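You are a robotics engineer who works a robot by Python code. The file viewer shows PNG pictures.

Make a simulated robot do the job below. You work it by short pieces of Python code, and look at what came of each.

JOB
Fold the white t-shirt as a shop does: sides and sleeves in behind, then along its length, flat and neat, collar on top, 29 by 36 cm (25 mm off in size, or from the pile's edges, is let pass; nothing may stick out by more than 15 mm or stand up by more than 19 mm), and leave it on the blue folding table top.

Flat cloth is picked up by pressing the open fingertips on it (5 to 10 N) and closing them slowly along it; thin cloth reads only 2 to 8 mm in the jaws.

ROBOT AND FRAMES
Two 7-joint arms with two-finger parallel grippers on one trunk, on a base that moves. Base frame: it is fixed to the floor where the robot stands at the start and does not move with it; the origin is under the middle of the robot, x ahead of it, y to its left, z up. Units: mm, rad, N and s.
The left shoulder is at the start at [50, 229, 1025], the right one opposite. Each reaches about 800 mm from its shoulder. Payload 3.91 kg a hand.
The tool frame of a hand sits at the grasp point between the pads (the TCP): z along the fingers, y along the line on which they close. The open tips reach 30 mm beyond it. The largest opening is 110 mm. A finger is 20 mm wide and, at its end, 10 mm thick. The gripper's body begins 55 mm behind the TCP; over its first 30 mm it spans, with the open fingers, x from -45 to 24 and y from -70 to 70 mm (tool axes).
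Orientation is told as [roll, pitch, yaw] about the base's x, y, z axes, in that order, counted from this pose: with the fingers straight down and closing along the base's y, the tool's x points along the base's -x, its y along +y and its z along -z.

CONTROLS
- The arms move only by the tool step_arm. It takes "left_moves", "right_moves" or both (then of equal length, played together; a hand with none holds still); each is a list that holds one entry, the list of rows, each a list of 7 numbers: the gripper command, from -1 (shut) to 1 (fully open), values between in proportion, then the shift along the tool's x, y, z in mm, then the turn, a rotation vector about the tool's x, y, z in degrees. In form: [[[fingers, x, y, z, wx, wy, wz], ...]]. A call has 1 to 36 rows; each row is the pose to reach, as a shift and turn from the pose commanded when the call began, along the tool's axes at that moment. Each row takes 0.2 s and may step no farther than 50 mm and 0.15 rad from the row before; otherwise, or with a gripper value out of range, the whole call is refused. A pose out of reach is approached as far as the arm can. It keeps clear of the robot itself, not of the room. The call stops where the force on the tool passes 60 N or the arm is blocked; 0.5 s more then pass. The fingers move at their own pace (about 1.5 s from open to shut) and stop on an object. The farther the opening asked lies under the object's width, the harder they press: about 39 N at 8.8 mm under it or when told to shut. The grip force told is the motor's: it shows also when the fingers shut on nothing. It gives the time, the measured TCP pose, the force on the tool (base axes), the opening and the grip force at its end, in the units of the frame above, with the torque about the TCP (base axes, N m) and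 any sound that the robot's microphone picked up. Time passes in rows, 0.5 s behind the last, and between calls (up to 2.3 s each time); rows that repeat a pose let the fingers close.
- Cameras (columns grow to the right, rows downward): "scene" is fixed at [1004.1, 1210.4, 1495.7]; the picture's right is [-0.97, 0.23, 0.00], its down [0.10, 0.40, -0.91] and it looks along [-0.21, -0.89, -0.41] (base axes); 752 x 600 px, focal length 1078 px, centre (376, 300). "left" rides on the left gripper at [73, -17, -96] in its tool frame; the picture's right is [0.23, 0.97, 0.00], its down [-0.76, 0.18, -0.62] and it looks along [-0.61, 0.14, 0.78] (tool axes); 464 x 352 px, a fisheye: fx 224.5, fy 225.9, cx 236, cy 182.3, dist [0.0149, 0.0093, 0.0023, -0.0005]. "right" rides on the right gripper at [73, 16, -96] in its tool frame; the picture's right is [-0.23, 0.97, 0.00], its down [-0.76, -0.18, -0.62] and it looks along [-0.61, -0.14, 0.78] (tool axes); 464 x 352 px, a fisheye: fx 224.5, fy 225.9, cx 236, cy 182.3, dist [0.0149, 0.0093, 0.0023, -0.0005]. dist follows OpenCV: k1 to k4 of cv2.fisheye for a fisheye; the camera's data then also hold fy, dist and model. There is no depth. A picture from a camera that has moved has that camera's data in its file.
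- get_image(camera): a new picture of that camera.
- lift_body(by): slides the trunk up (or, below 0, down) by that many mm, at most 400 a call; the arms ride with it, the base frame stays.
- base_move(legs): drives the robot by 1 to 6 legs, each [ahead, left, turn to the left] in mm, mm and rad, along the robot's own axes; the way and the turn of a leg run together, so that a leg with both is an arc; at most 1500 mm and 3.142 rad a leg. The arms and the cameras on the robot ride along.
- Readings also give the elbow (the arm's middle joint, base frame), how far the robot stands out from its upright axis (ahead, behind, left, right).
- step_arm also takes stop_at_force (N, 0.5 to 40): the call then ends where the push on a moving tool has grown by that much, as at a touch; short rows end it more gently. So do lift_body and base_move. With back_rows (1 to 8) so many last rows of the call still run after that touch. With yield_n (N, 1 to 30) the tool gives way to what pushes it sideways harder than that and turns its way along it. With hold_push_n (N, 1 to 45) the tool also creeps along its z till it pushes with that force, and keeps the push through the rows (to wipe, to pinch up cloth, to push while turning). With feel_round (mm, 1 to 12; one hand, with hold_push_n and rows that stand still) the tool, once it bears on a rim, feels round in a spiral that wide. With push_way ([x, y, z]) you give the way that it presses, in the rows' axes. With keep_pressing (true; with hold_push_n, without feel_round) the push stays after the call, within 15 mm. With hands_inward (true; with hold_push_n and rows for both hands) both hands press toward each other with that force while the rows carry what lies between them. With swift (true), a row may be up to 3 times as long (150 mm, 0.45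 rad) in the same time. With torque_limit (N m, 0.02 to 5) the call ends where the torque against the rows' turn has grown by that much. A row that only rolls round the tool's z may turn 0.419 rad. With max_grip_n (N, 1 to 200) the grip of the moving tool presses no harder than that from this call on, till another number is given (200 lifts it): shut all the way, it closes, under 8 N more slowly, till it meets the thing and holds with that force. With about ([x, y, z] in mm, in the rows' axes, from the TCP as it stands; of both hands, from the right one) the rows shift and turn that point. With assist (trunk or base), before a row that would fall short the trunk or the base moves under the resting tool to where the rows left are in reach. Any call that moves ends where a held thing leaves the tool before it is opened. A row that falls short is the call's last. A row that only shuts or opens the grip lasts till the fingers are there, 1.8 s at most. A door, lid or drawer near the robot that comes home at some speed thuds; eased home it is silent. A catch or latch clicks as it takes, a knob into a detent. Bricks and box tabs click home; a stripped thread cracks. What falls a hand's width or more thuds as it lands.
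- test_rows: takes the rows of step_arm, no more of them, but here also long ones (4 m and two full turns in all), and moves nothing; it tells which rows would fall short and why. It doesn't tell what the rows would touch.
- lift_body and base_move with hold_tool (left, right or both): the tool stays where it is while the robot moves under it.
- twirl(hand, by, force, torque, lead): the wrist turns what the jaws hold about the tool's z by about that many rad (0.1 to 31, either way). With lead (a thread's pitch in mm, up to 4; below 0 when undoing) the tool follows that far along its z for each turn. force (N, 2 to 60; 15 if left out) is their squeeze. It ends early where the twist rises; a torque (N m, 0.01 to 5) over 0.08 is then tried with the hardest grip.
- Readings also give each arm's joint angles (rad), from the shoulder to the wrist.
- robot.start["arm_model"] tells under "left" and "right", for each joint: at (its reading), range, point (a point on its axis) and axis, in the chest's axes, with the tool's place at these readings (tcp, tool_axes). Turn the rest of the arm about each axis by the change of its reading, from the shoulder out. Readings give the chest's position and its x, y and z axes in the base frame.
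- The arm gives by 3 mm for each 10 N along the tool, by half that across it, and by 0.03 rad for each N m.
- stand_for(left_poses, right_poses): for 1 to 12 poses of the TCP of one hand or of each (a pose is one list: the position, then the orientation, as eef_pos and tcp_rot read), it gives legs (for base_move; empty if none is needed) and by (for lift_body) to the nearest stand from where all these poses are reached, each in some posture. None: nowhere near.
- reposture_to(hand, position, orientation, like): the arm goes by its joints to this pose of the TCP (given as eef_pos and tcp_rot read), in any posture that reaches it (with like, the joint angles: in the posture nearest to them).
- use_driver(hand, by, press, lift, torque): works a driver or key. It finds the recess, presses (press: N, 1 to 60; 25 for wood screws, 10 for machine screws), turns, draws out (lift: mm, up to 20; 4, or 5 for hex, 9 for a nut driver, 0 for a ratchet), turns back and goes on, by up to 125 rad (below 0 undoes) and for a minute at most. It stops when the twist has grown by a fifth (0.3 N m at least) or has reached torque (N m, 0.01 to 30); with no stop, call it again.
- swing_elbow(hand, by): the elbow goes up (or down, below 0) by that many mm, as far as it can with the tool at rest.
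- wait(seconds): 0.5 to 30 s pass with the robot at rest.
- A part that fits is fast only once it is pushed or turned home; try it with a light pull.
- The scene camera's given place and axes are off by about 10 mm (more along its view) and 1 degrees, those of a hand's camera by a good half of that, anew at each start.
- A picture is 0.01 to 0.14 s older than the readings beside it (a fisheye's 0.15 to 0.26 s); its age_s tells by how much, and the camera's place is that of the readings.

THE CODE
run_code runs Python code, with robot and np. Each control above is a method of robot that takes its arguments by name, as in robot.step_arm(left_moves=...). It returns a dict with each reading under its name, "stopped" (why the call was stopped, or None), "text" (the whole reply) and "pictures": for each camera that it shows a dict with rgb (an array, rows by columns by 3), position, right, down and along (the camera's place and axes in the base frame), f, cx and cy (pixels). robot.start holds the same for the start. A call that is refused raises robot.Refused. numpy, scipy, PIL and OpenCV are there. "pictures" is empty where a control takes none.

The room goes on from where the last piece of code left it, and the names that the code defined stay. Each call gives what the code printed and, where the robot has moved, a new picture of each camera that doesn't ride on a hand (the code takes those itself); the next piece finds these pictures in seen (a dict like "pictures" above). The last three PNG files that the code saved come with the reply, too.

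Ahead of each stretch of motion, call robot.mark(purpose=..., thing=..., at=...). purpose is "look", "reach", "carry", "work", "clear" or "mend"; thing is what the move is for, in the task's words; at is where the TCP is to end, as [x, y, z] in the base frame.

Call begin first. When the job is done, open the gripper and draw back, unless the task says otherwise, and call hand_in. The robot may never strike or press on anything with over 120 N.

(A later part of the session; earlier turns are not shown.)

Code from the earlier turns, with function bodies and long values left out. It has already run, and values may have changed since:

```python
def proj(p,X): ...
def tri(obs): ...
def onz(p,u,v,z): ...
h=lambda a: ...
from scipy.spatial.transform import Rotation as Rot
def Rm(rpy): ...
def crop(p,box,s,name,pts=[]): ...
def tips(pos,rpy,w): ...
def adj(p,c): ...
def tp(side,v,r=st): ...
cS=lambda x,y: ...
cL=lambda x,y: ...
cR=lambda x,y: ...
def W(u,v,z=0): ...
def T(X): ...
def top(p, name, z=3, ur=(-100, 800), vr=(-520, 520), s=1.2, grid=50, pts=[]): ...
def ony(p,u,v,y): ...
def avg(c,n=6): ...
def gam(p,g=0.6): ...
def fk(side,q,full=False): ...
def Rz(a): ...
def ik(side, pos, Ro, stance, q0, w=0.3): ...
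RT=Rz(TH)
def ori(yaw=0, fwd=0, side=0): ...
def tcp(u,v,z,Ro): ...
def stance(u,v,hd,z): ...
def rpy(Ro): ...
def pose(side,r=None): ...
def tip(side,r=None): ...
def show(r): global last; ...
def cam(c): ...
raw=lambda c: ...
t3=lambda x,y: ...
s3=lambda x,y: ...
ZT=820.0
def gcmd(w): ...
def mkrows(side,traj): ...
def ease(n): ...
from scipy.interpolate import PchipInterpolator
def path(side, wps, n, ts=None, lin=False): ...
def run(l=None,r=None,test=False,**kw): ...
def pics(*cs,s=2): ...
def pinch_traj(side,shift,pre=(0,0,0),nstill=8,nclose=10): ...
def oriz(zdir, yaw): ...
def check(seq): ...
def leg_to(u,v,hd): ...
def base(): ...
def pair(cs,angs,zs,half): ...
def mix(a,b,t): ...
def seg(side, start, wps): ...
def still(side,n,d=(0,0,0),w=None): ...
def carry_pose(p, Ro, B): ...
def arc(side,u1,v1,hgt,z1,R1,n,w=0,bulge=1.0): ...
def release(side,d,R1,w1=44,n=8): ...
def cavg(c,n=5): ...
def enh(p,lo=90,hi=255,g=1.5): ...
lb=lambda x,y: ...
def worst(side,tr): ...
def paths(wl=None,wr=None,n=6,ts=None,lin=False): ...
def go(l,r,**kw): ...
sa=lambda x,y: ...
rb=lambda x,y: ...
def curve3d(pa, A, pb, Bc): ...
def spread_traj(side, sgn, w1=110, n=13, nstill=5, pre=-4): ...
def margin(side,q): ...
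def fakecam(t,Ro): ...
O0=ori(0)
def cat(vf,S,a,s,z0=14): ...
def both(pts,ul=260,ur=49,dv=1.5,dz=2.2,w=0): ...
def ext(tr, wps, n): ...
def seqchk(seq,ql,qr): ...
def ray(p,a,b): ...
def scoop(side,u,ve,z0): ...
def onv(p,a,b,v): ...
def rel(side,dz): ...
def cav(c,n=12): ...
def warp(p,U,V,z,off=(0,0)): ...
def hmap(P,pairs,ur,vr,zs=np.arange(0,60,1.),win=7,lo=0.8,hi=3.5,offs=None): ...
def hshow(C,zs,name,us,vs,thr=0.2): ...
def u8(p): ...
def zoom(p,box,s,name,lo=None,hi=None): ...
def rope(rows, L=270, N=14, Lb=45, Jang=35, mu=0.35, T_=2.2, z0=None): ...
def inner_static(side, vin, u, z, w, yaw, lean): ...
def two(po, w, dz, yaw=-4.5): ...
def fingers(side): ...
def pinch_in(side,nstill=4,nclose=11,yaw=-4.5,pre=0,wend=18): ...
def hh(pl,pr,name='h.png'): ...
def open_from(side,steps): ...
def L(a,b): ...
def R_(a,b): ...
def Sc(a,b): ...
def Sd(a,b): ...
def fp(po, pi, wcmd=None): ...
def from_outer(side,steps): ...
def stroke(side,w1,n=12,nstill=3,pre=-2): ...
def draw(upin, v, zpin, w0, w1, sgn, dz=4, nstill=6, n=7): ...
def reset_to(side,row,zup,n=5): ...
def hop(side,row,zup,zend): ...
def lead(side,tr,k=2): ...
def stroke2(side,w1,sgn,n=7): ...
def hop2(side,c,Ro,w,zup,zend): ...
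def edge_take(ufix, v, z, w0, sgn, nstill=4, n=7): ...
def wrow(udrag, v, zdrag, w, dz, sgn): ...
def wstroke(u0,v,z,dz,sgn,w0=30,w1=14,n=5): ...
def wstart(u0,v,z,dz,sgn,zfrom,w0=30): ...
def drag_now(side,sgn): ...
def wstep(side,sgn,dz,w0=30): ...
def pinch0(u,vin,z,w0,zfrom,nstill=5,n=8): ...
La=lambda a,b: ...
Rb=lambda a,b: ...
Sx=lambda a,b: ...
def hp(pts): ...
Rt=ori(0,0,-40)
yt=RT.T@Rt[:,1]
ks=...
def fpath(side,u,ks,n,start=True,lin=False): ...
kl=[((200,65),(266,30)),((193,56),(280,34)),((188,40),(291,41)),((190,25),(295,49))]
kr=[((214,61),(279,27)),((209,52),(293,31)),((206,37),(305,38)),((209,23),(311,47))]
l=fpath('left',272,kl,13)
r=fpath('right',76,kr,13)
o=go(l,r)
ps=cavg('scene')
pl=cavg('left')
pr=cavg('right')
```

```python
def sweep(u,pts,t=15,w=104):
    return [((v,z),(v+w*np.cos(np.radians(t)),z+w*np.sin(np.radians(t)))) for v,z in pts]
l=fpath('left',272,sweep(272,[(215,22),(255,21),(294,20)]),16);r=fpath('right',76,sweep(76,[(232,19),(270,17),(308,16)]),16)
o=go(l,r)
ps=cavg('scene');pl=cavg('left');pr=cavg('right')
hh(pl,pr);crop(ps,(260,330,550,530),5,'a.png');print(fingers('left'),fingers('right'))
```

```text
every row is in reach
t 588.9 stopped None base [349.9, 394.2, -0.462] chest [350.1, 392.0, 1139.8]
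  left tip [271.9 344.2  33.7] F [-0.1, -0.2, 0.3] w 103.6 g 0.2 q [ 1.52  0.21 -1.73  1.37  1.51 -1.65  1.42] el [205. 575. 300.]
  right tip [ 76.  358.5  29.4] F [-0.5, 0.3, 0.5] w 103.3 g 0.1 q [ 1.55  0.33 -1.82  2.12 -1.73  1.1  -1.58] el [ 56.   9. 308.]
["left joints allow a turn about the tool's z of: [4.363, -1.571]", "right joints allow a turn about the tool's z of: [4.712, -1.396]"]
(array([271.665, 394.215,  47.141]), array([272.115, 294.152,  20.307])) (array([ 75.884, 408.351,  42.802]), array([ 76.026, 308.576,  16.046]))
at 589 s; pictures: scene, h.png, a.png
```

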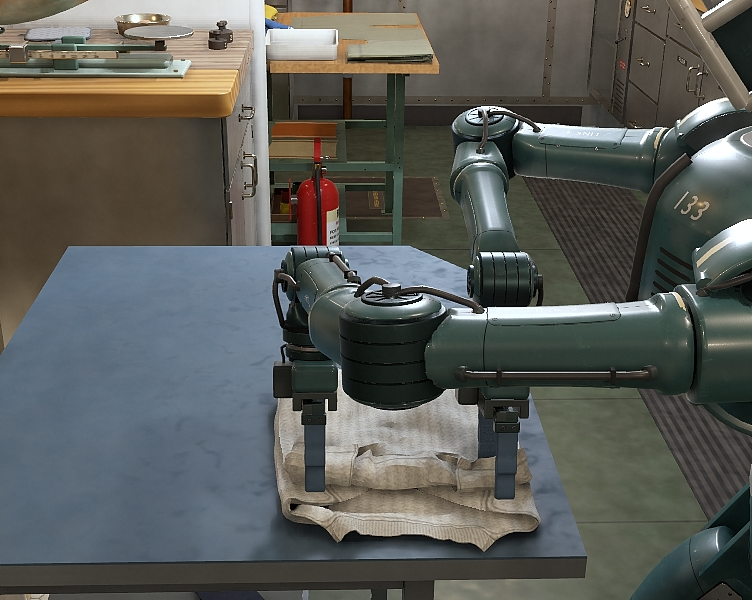

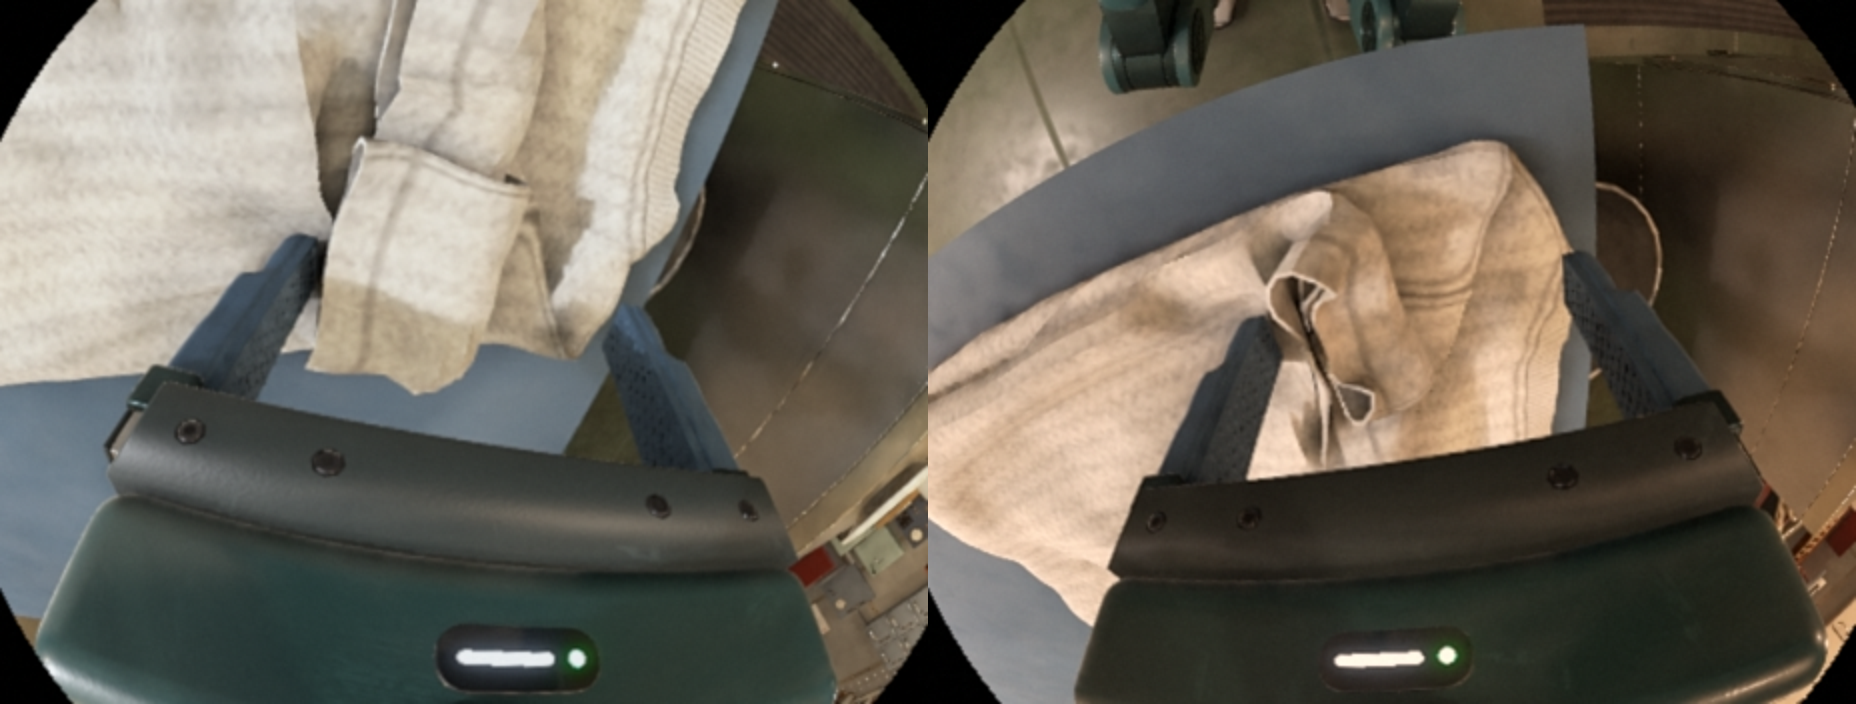

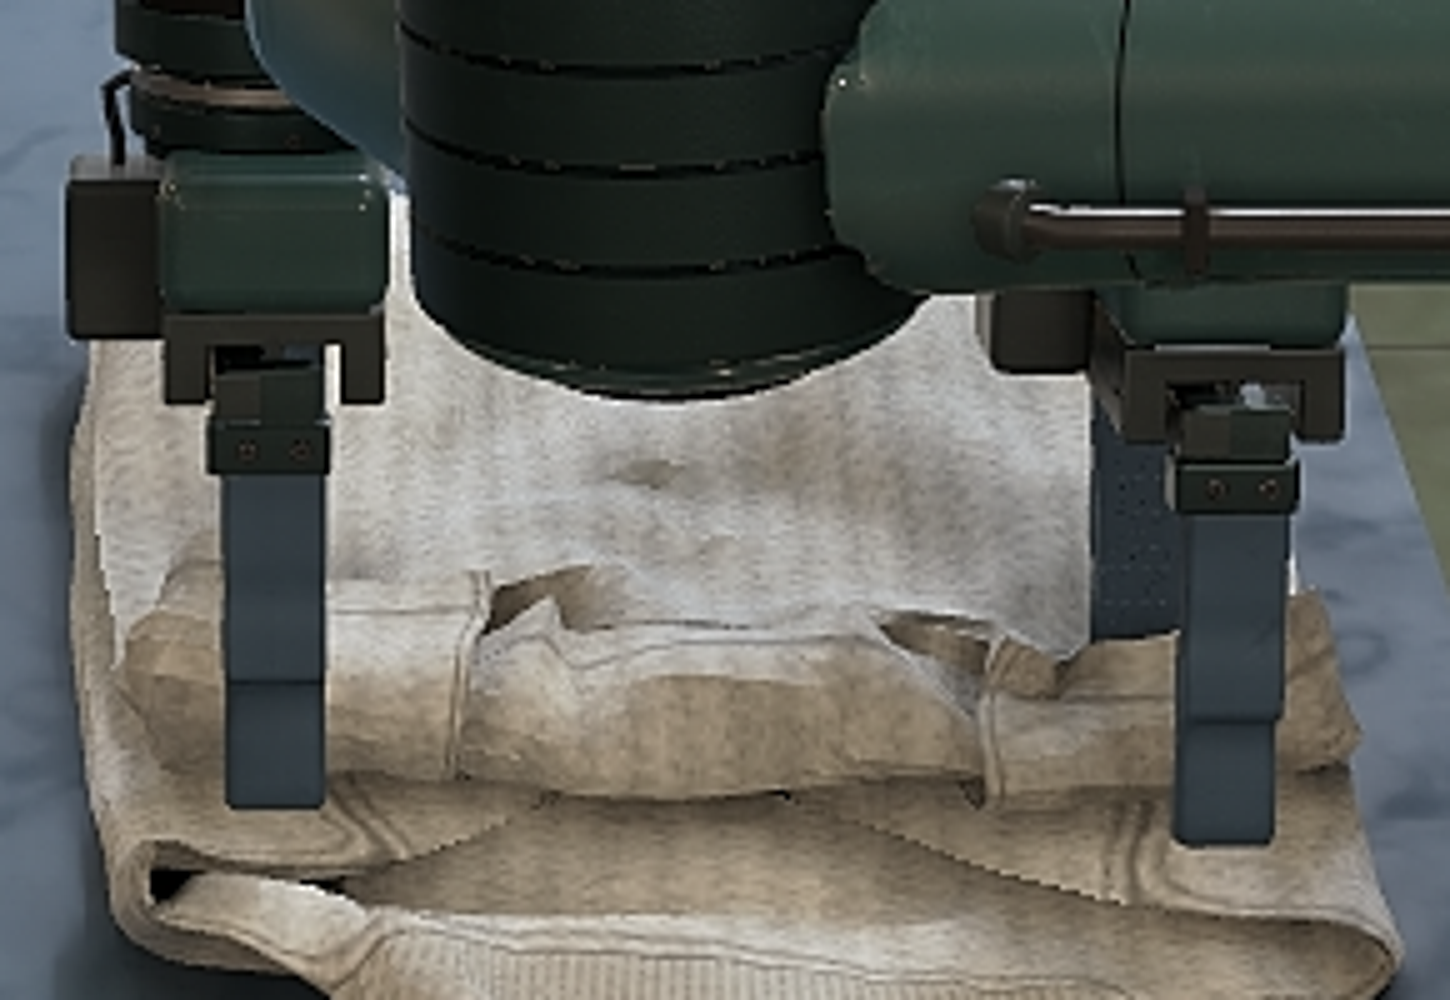

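```python
robot.mark(purpose="mend",thing="white t-shirt: pin it and unroll the curled hem edge",at=tcp(274,268,22,O0).tolist())
Rp=ori(0,0,4)
def hopb(u,v,zend):
    return [((u,v+62,52),ori(0,0,13),85),((u,v+35,68),ori(0,0,9),52),((u,v+8,62),ori(0,0,5),24),((u,v,42),Rp,14),((u,v,zend),Rp,14)]
l,r=paths(hopb(274,268,22),hopb(73,281,18),n=13)
for tr in (l,r): print([(round(x[0][1]),round(x[0][2]),round(x[2])) for x in tr])
o=go(l,r)
ps=cavg('scene');pl=cavg('left');pr=cavg('right')
hh(pl,pr);crop(ps,(260,360,550,560),5,'a.png')
```

```text
[(341, 38, 100), (337, 44, 94), (332, 51, 87), (324, 57, 77), (315, 64, 66), (304, 68, 54), (293, 67, 42), (281, 64, 31), (273, 59, 22), (269, 47, 16), (268, 37, 14), (268, 28, 14), (268, 22, 14)]
[(356, 35, 100), (352, 41, 95), (346, 49, 88), (338, 56, 79), (329, 64, 67), (318, 68, 54), (305, 67, 42), (293, 64, 30), (286, 58, 21), (281, 45, 15), (281, 34, 14), (281, 25, 14), (281, 18, 14)]
every row is in reach
t 592.1 stopped None base [349.9, 394.2, -0.462] chest [349.9, 392.0, 1137.8]
  left tip [274.1 267.6  22.2] F [0.0, 0.1, 0.6] w 14.6 g 0.0 q [ 1.46  0.1  -1.66  1.22  1.5  -1.51  1.37] el [197. 540. 283.]
  right tip [ 72.2 280.8  17.9] F [-0.7, 0.9, 0.1] w 14.3 g 0.1 q [ 1.62  0.44 -1.91  2.19 -1.73  1.22 -1.63] el [ 37. -21. 324.]
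["left joints allow a turn about the tool's z of: [4.363, -1.571]", "right joints allow a turn about the tool's z of: [4.712, -1.396]"]
at 592 s; pictures: scene, h.png, a.png
```

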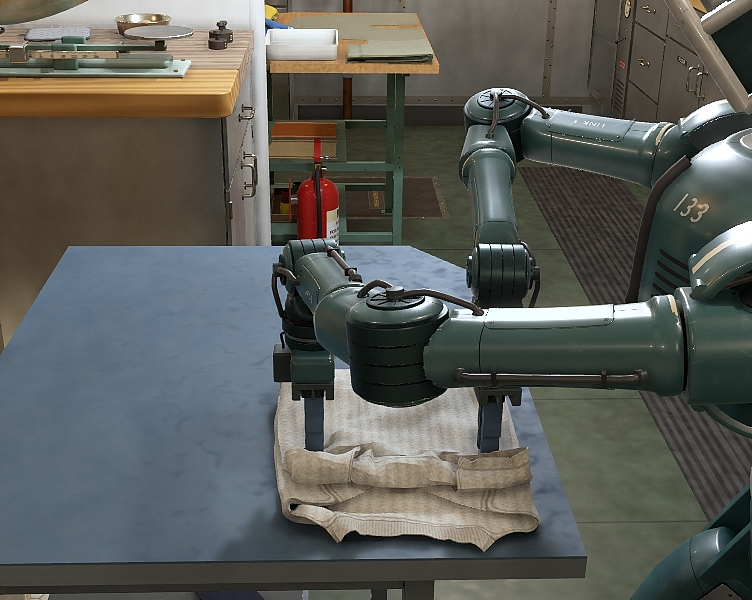

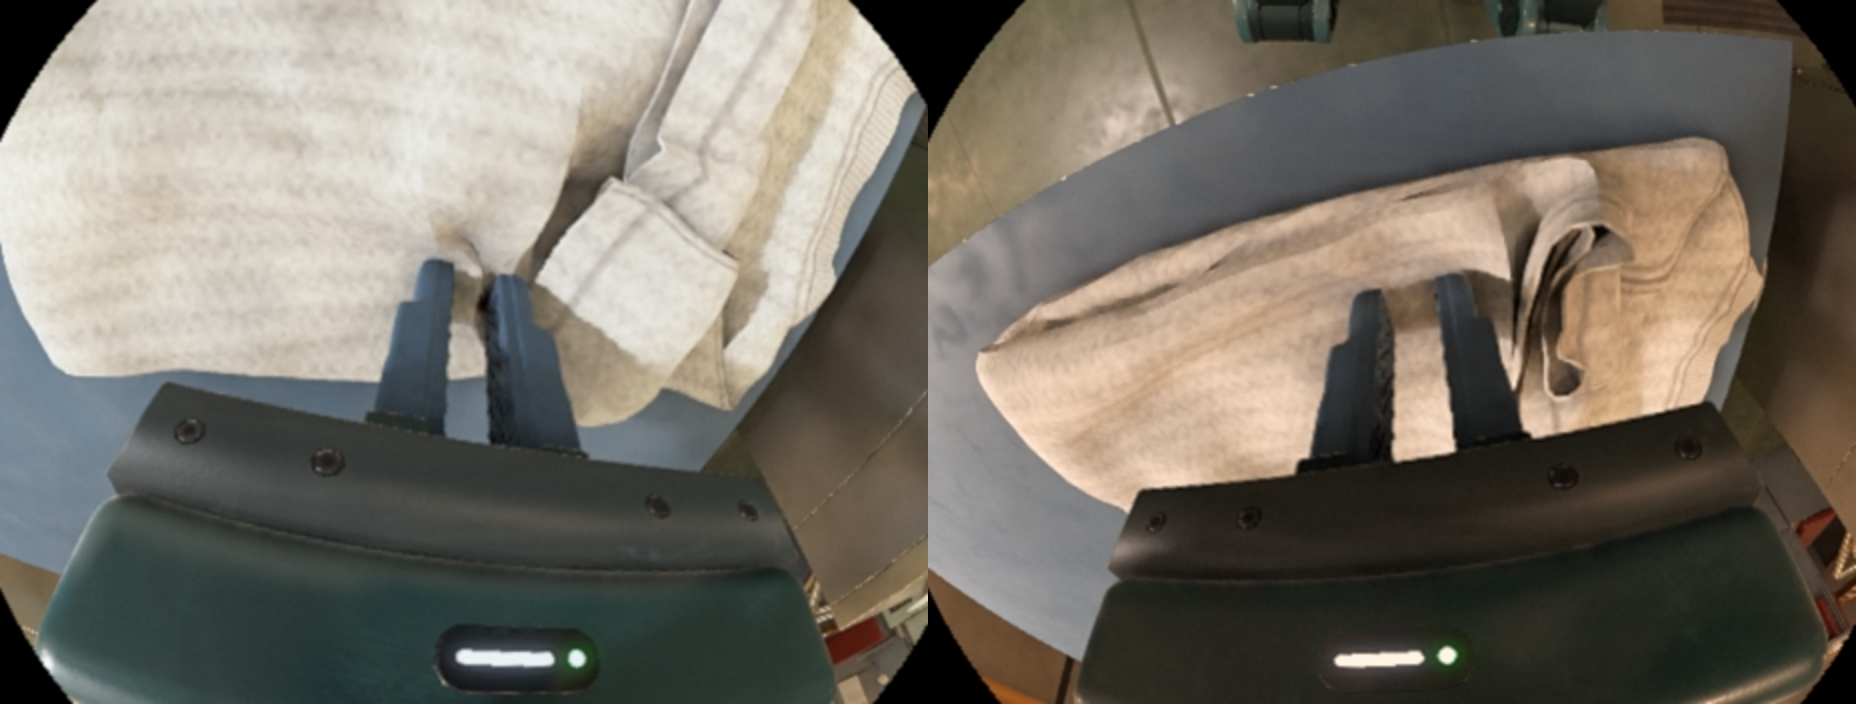

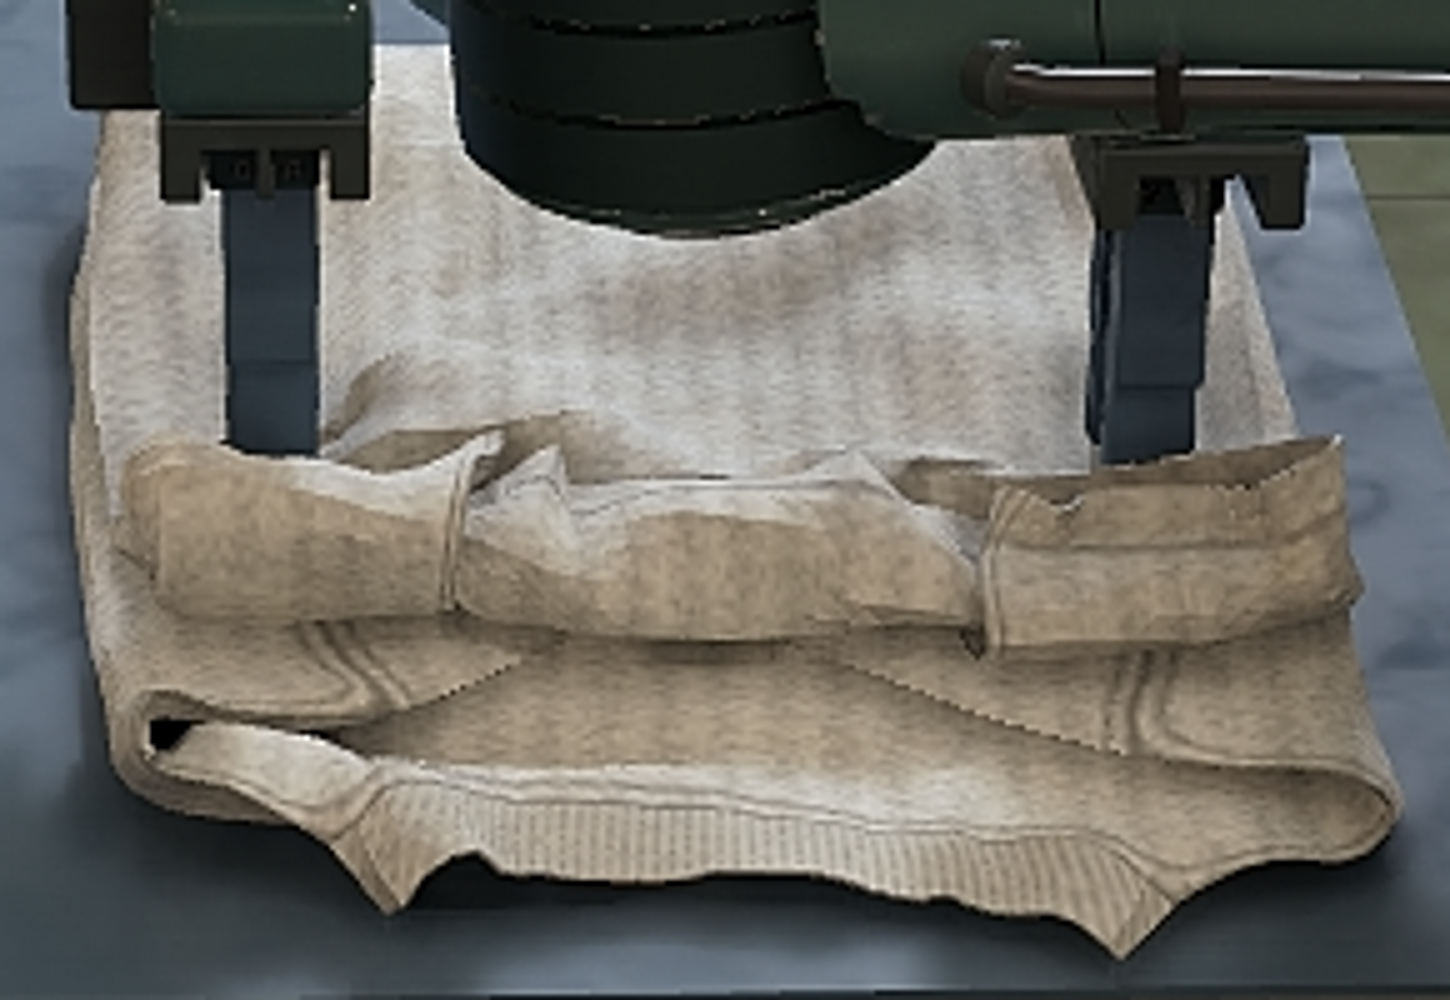

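```python
steps=[(14,4,-5)]+[(14,4,-7)]*3+[(w,4,-7) for w in np.linspace(14,110,15)[1:]]+[(110,4,-7)]
l=open_from('left',steps);r=open_from('right',steps)
o=go(l,r,hold_push_n=5)
ps=cavg('scene');pl=cavg('left');pr=cavg('right')
hh(pl,pr);crop(ps,(260,380,560,580),5,'a.png');print(fingers('left'),fingers('right'))
```

```text
every row is in reach
t 596.4 stopped None base [349.9, 394.2, -0.462] chest [349.6, 391.9, 1137.8]
  left tip [273.4 313.7  16. ] F [-0.3, -1.3, 4.2] w 110.0 g 0.1 q [ 1.45  0.26 -1.67  1.41  1.46 -1.49  1.41] el [204. 589. 280.]
  right tip [ 72.9 327.4  11.4] F [-0.7, -0.8, 4.1] w 109.8 g 0.2 q [ 1.58  0.26 -1.88  2.1  -1.72  1.25 -1.53] el [ 66.  26. 314.]
["left joints allow a turn about the tool's z of: [4.363, -1.571]", "right joints allow a turn about the tool's z of: [4.887, -1.396]"]
(array([273.371, 368.622,  19.423]), array([273.466, 258.84 ,  12.498])) (array([ 73.097, 382.257,  14.52 ]), array([ 72.692, 272.63 ,   8.374]))
at 597 s; pictures: scene, h.png, a.png
```

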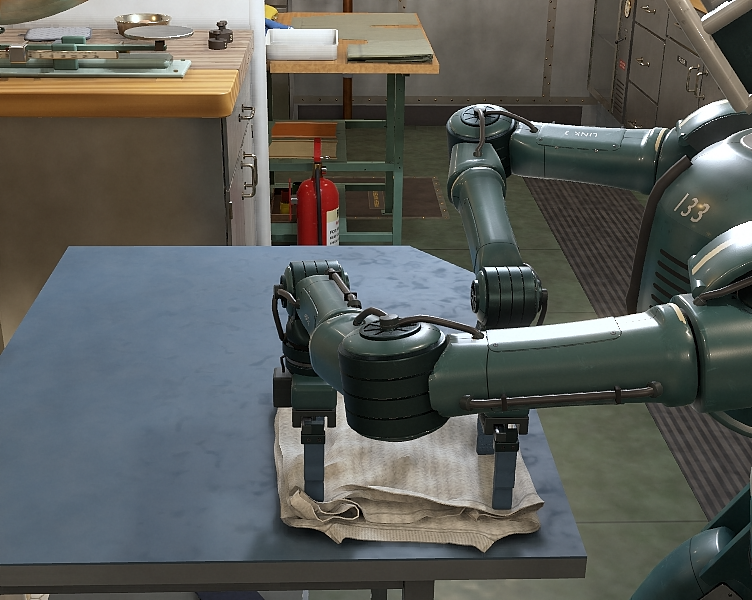

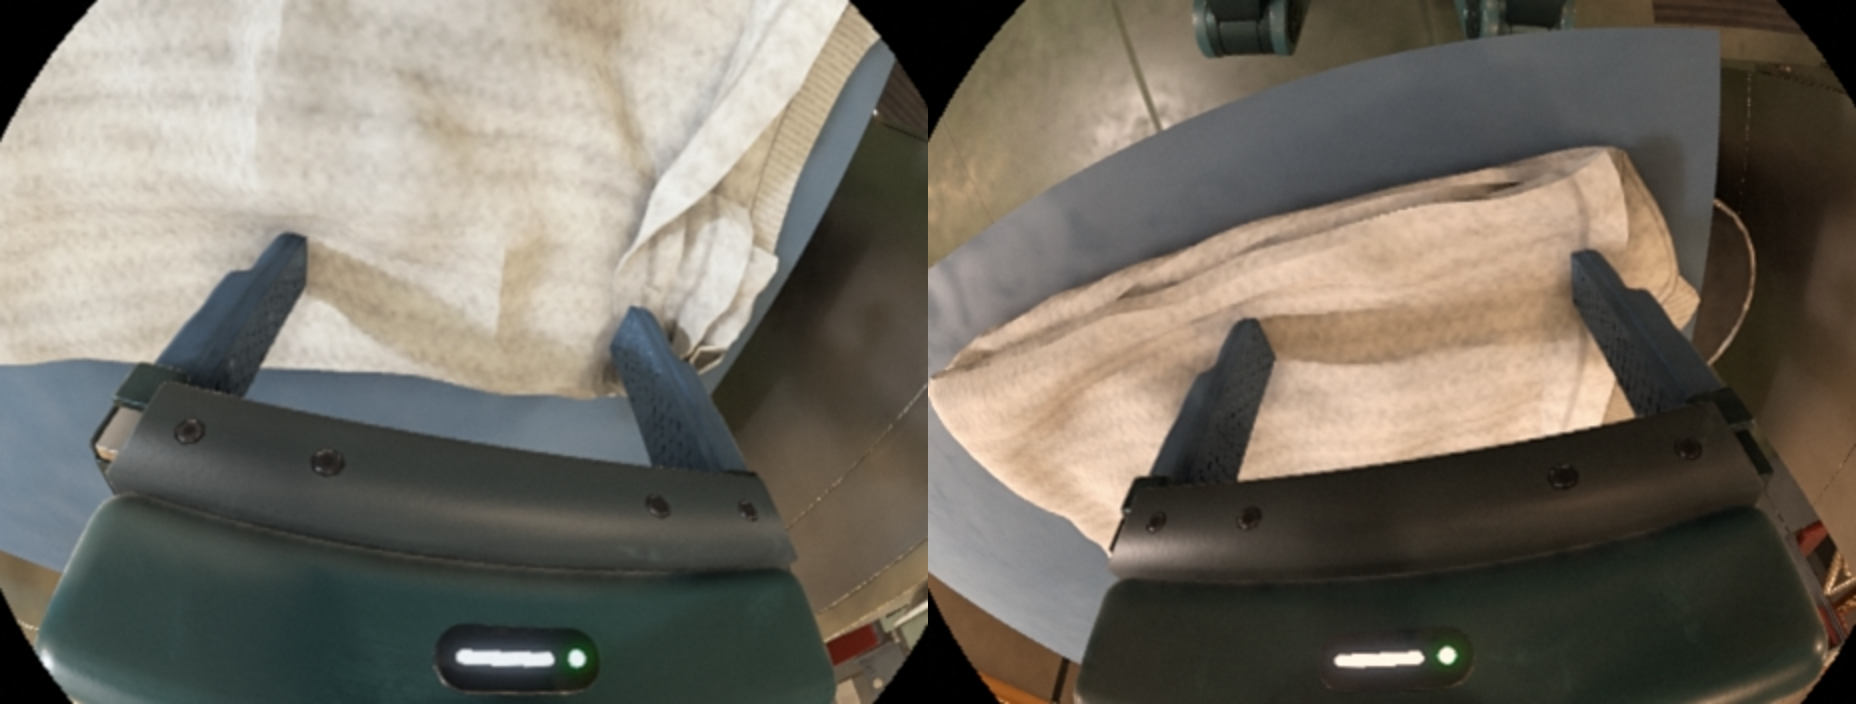

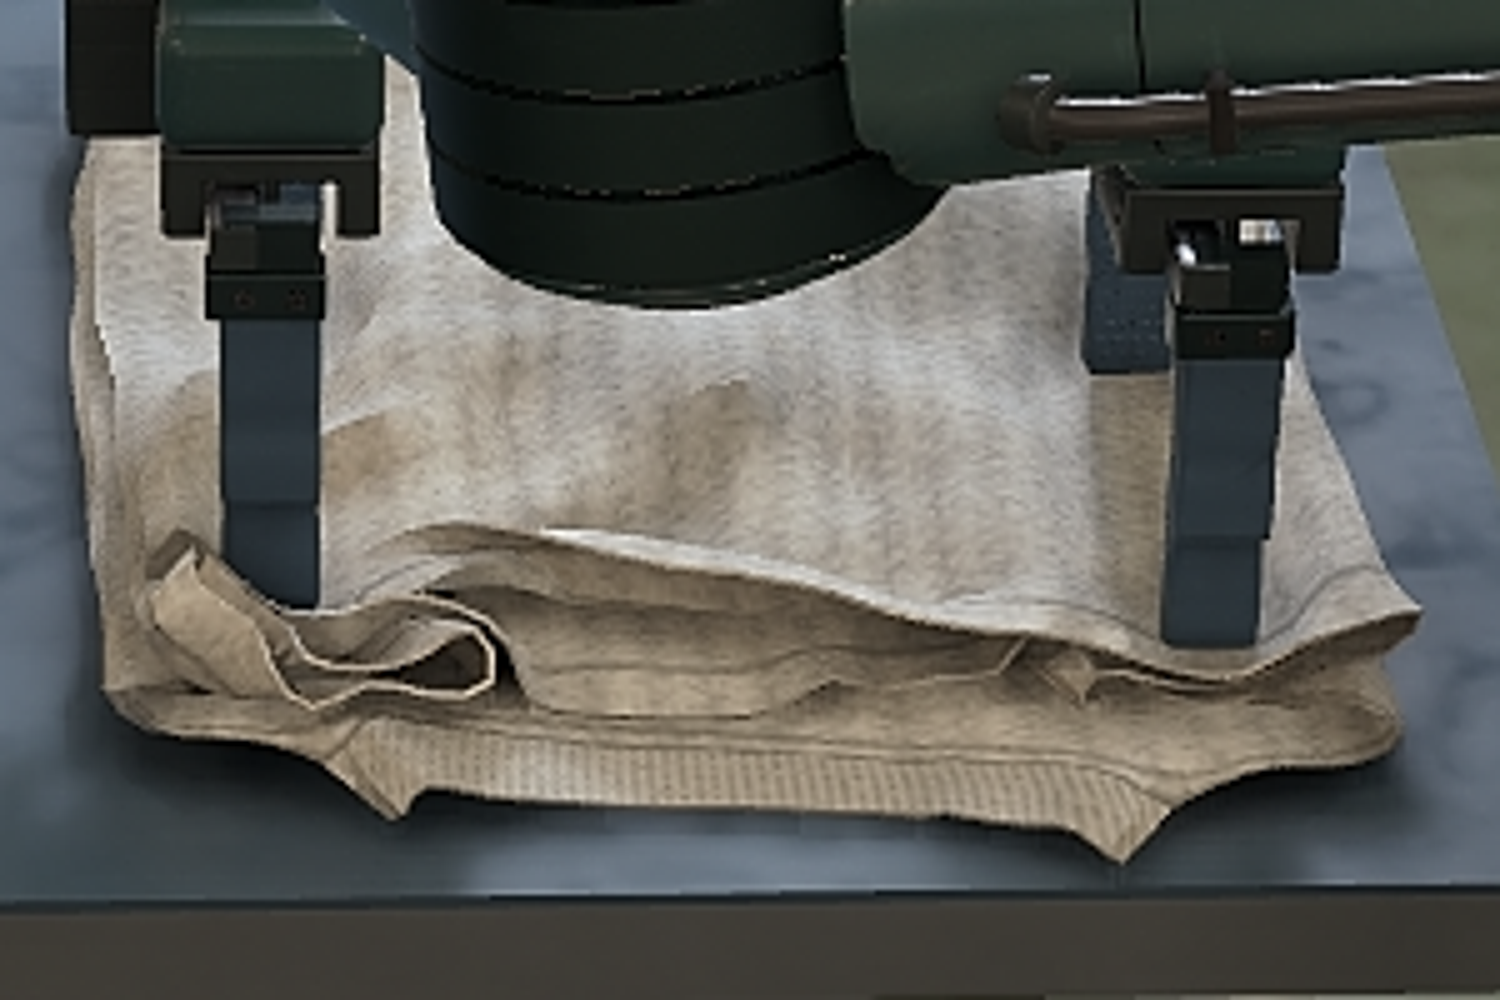

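```python
top(pr,'b.png',z=14,ur=(-30,380),vr=(20,480),s=2);top(pl,'c.png',z=14,ur=(-30,380),vr=(20,480),s=2);top(ps,'a.png',z=14,ur=(-30,380),vr=(20,480),s=2)
```

```text
at 597 s; pictures: b.png, c.png, a.png
```

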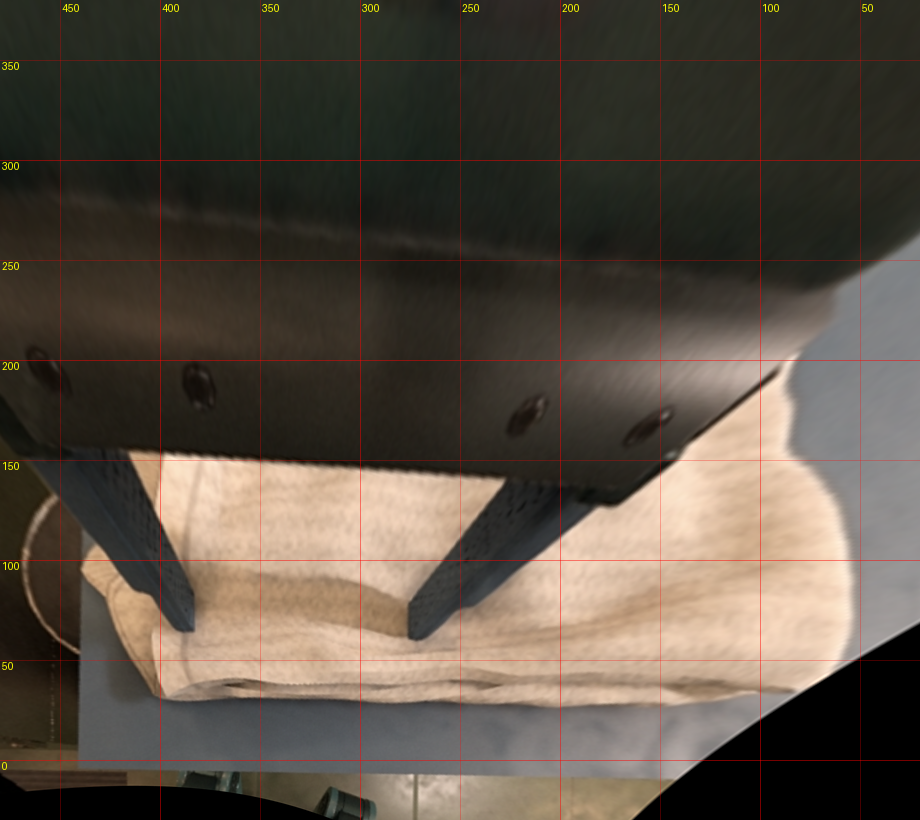

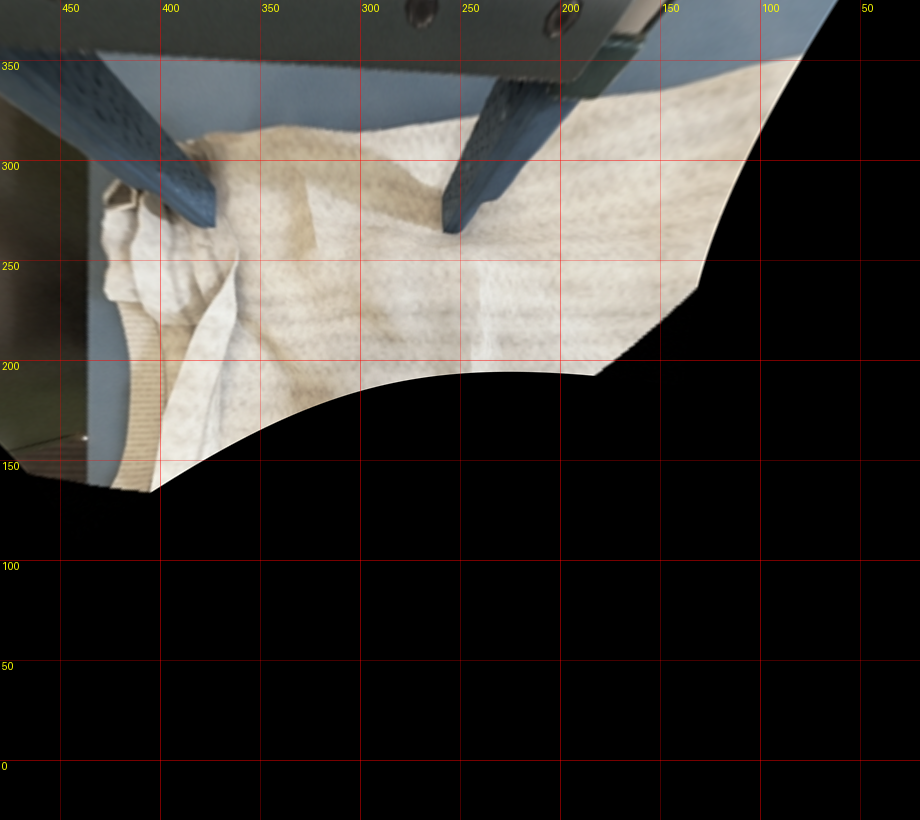

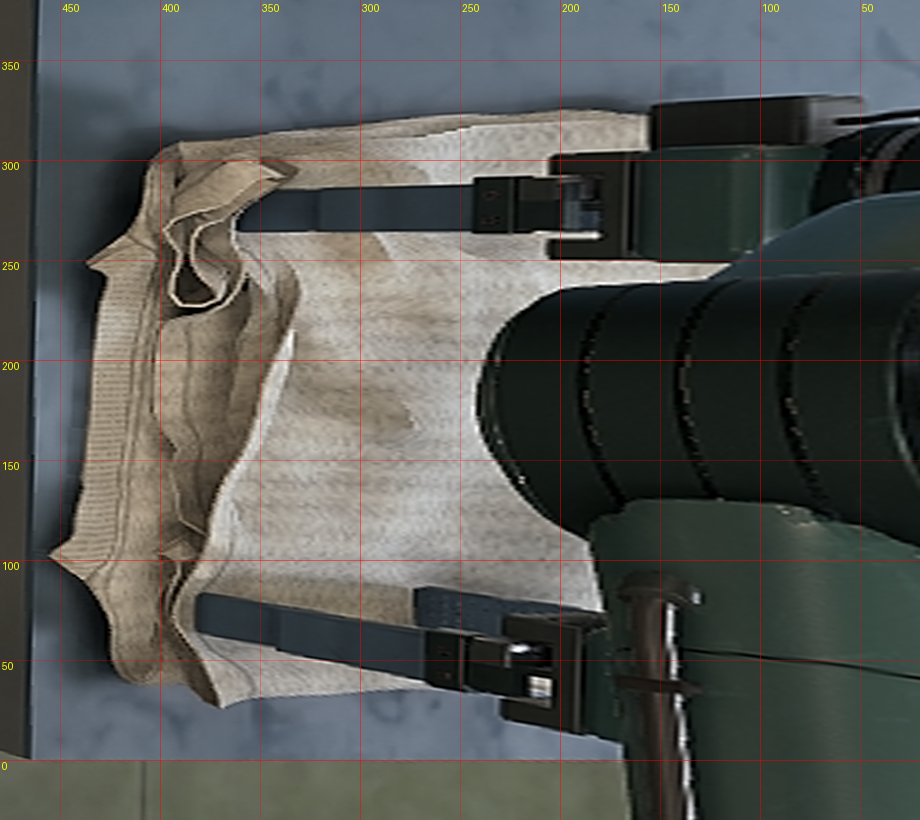

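```python
zoom(pl,(270,40,420,215),6,'a.png');zoom(ps,(275,465,405,550),10,'b.png')
```

```text
at 597 s; pictures: a.png, b.png
```

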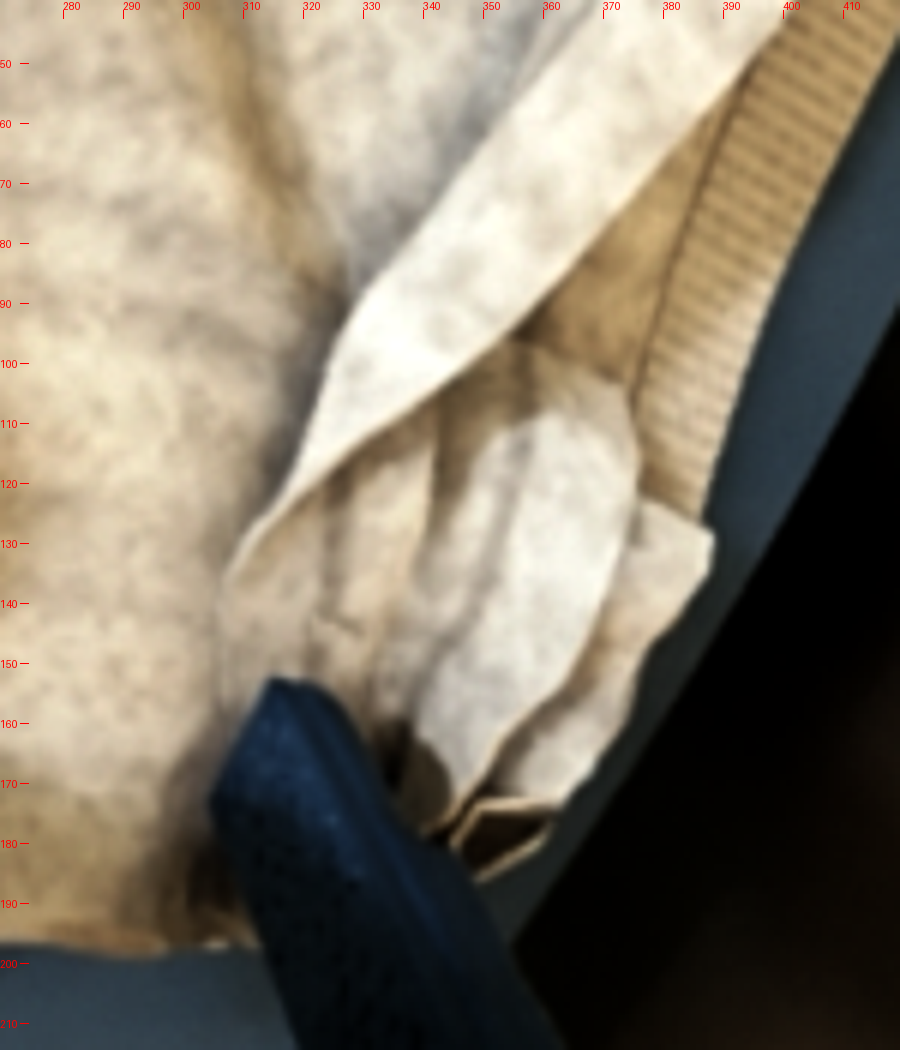

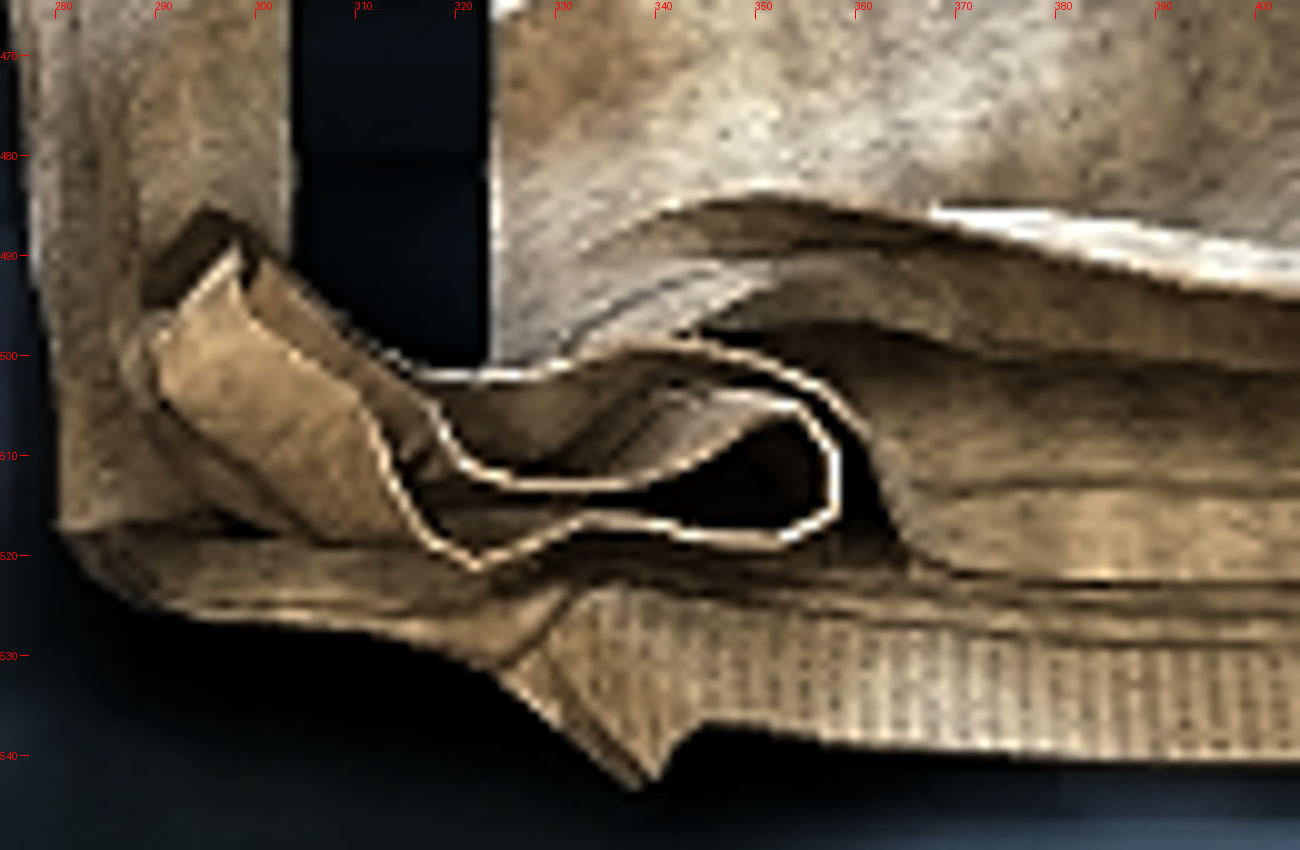

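```python
Rp=ori(-12,0,3)
l,_=paths([((272,312,36),ori(0,0,4),106),((255,320,62),ori(-5,0,3),60),((230,330,58),Rp,14)],None,n=10)
robot.mark(purpose="mend",thing="white t-shirt: unroll the far hem edge",at=tcp(230,330,20,Rp).tolist())
o=go(l,None)
ps=cavg('scene');pl=cavg('left')
crop(pl,(0,0,464,260),3,'b.png');crop(ps,(260,380,560,580),5,'a.png')
```

```text
every row is in reach
t 599.3 stopped None base [349.9, 394.2, -0.462] chest [349.9, 392.0, 1140.7]
  left tip [230.2 331.9  55.7] F [-0.2, 0.3, 0.0] w 46.8 g 0.1 q [ 1.51  0.35 -1.63  1.66  1.5  -1.55  1.35] el [206. 618. 300.]
  right tip [ 73.  327.8  11.6] F [-1.1, -0.2, 3.7] w 109.8 g 0.6 q [ 1.57  0.26 -1.88  2.1  -1.73  1.24 -1.53] el [ 66.  26. 315.]
["left joints allow a turn about the tool's z of: [4.363, -1.571]"]
at 600 s; pictures: scene, b.png, a.png
```

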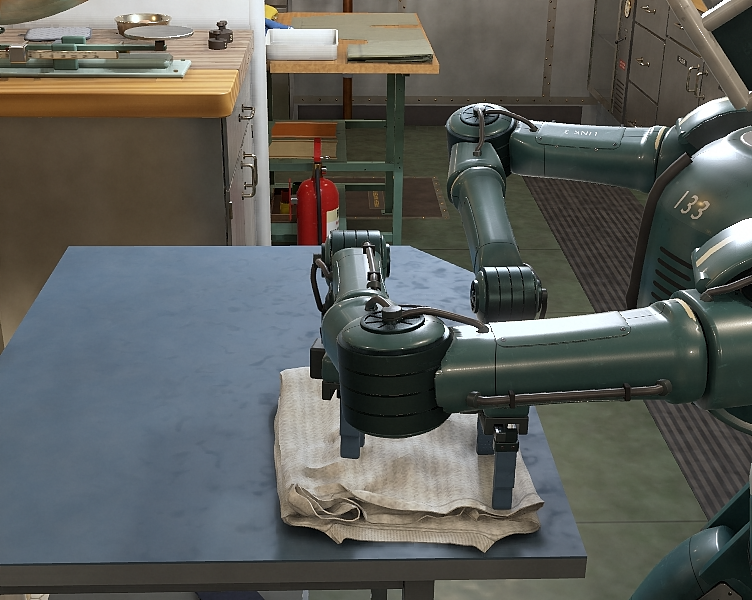

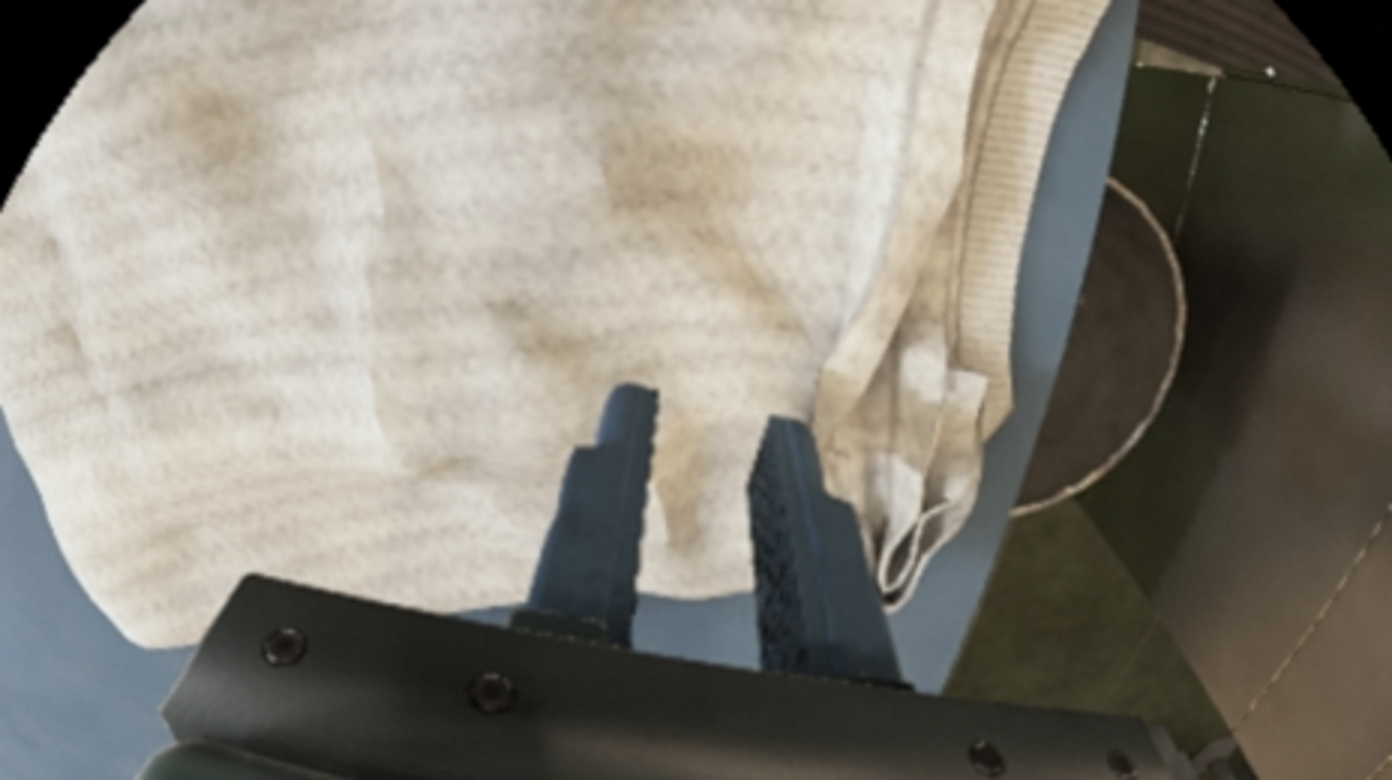

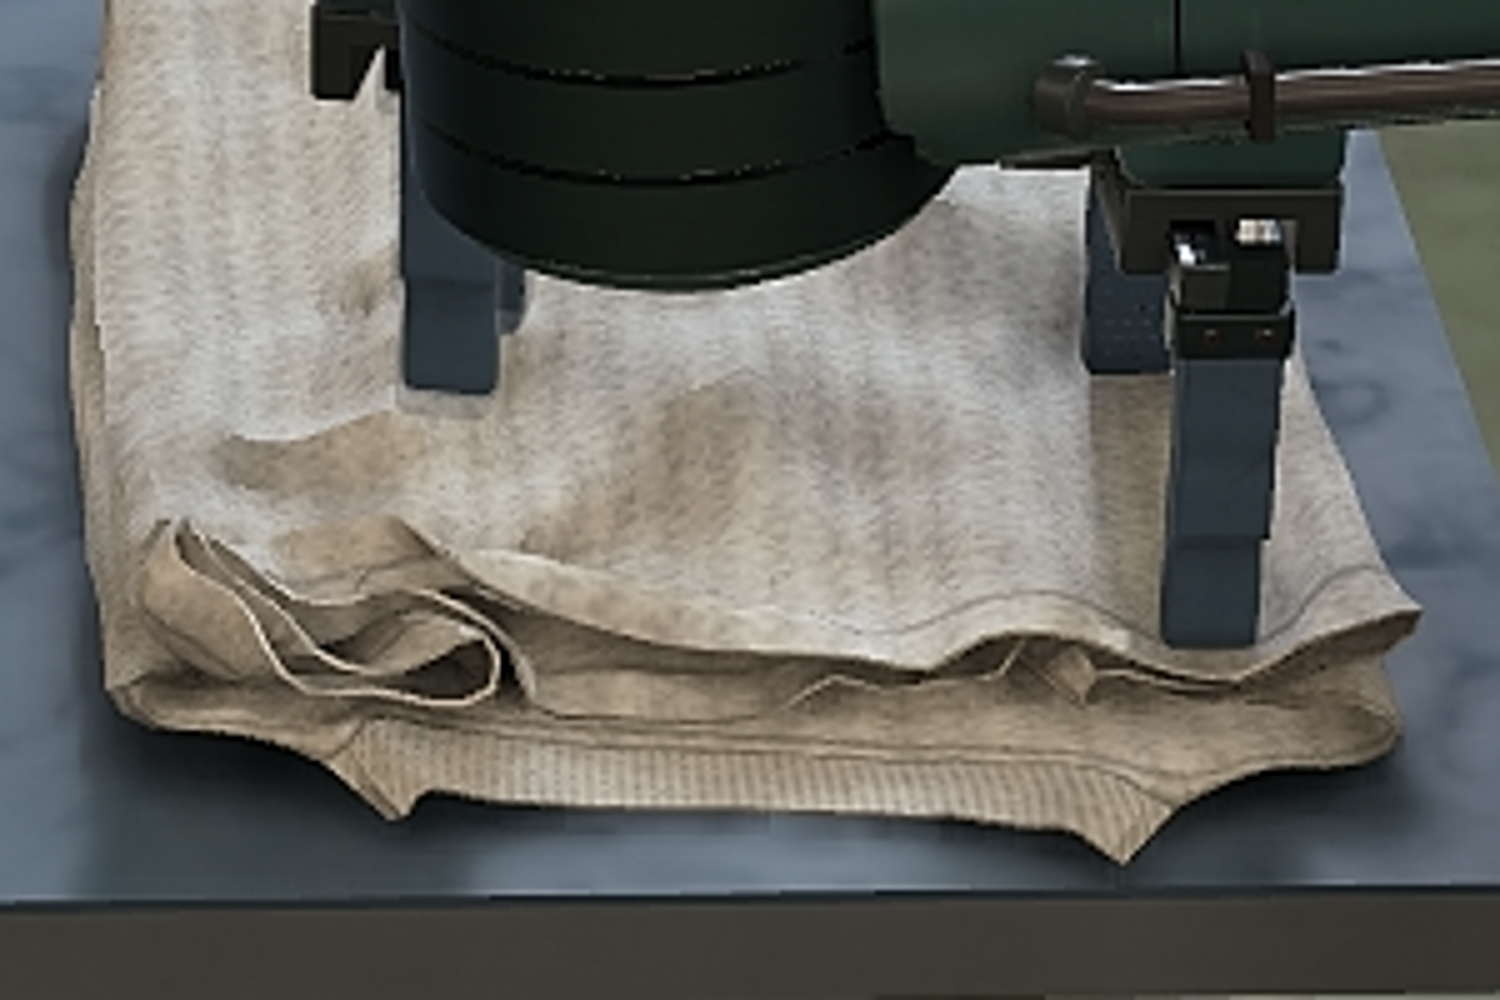

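```python
pl=cavg('left');ps=cavg('scene')
zoom(pl,(215,60,345,215),7,'a.png');zoom(ps,(275,465,405,550),10,'b.png')
print([T(onz(pl,274,122,ZT+z)).round() for z in (20,30,40)],[T(onz(ps,340,483,ZT+z)).round() for z in (20,30,40)])
```

```text
[array([229., 366.,  20.]), array([224., 363.,  30.]), array([220., 361.,  40.])] [array([246., 337.,  20.]), array([246., 352.,  30.]), array([246., 367.,  40.])]
at 600 s; pictures: a.png, b.png
```

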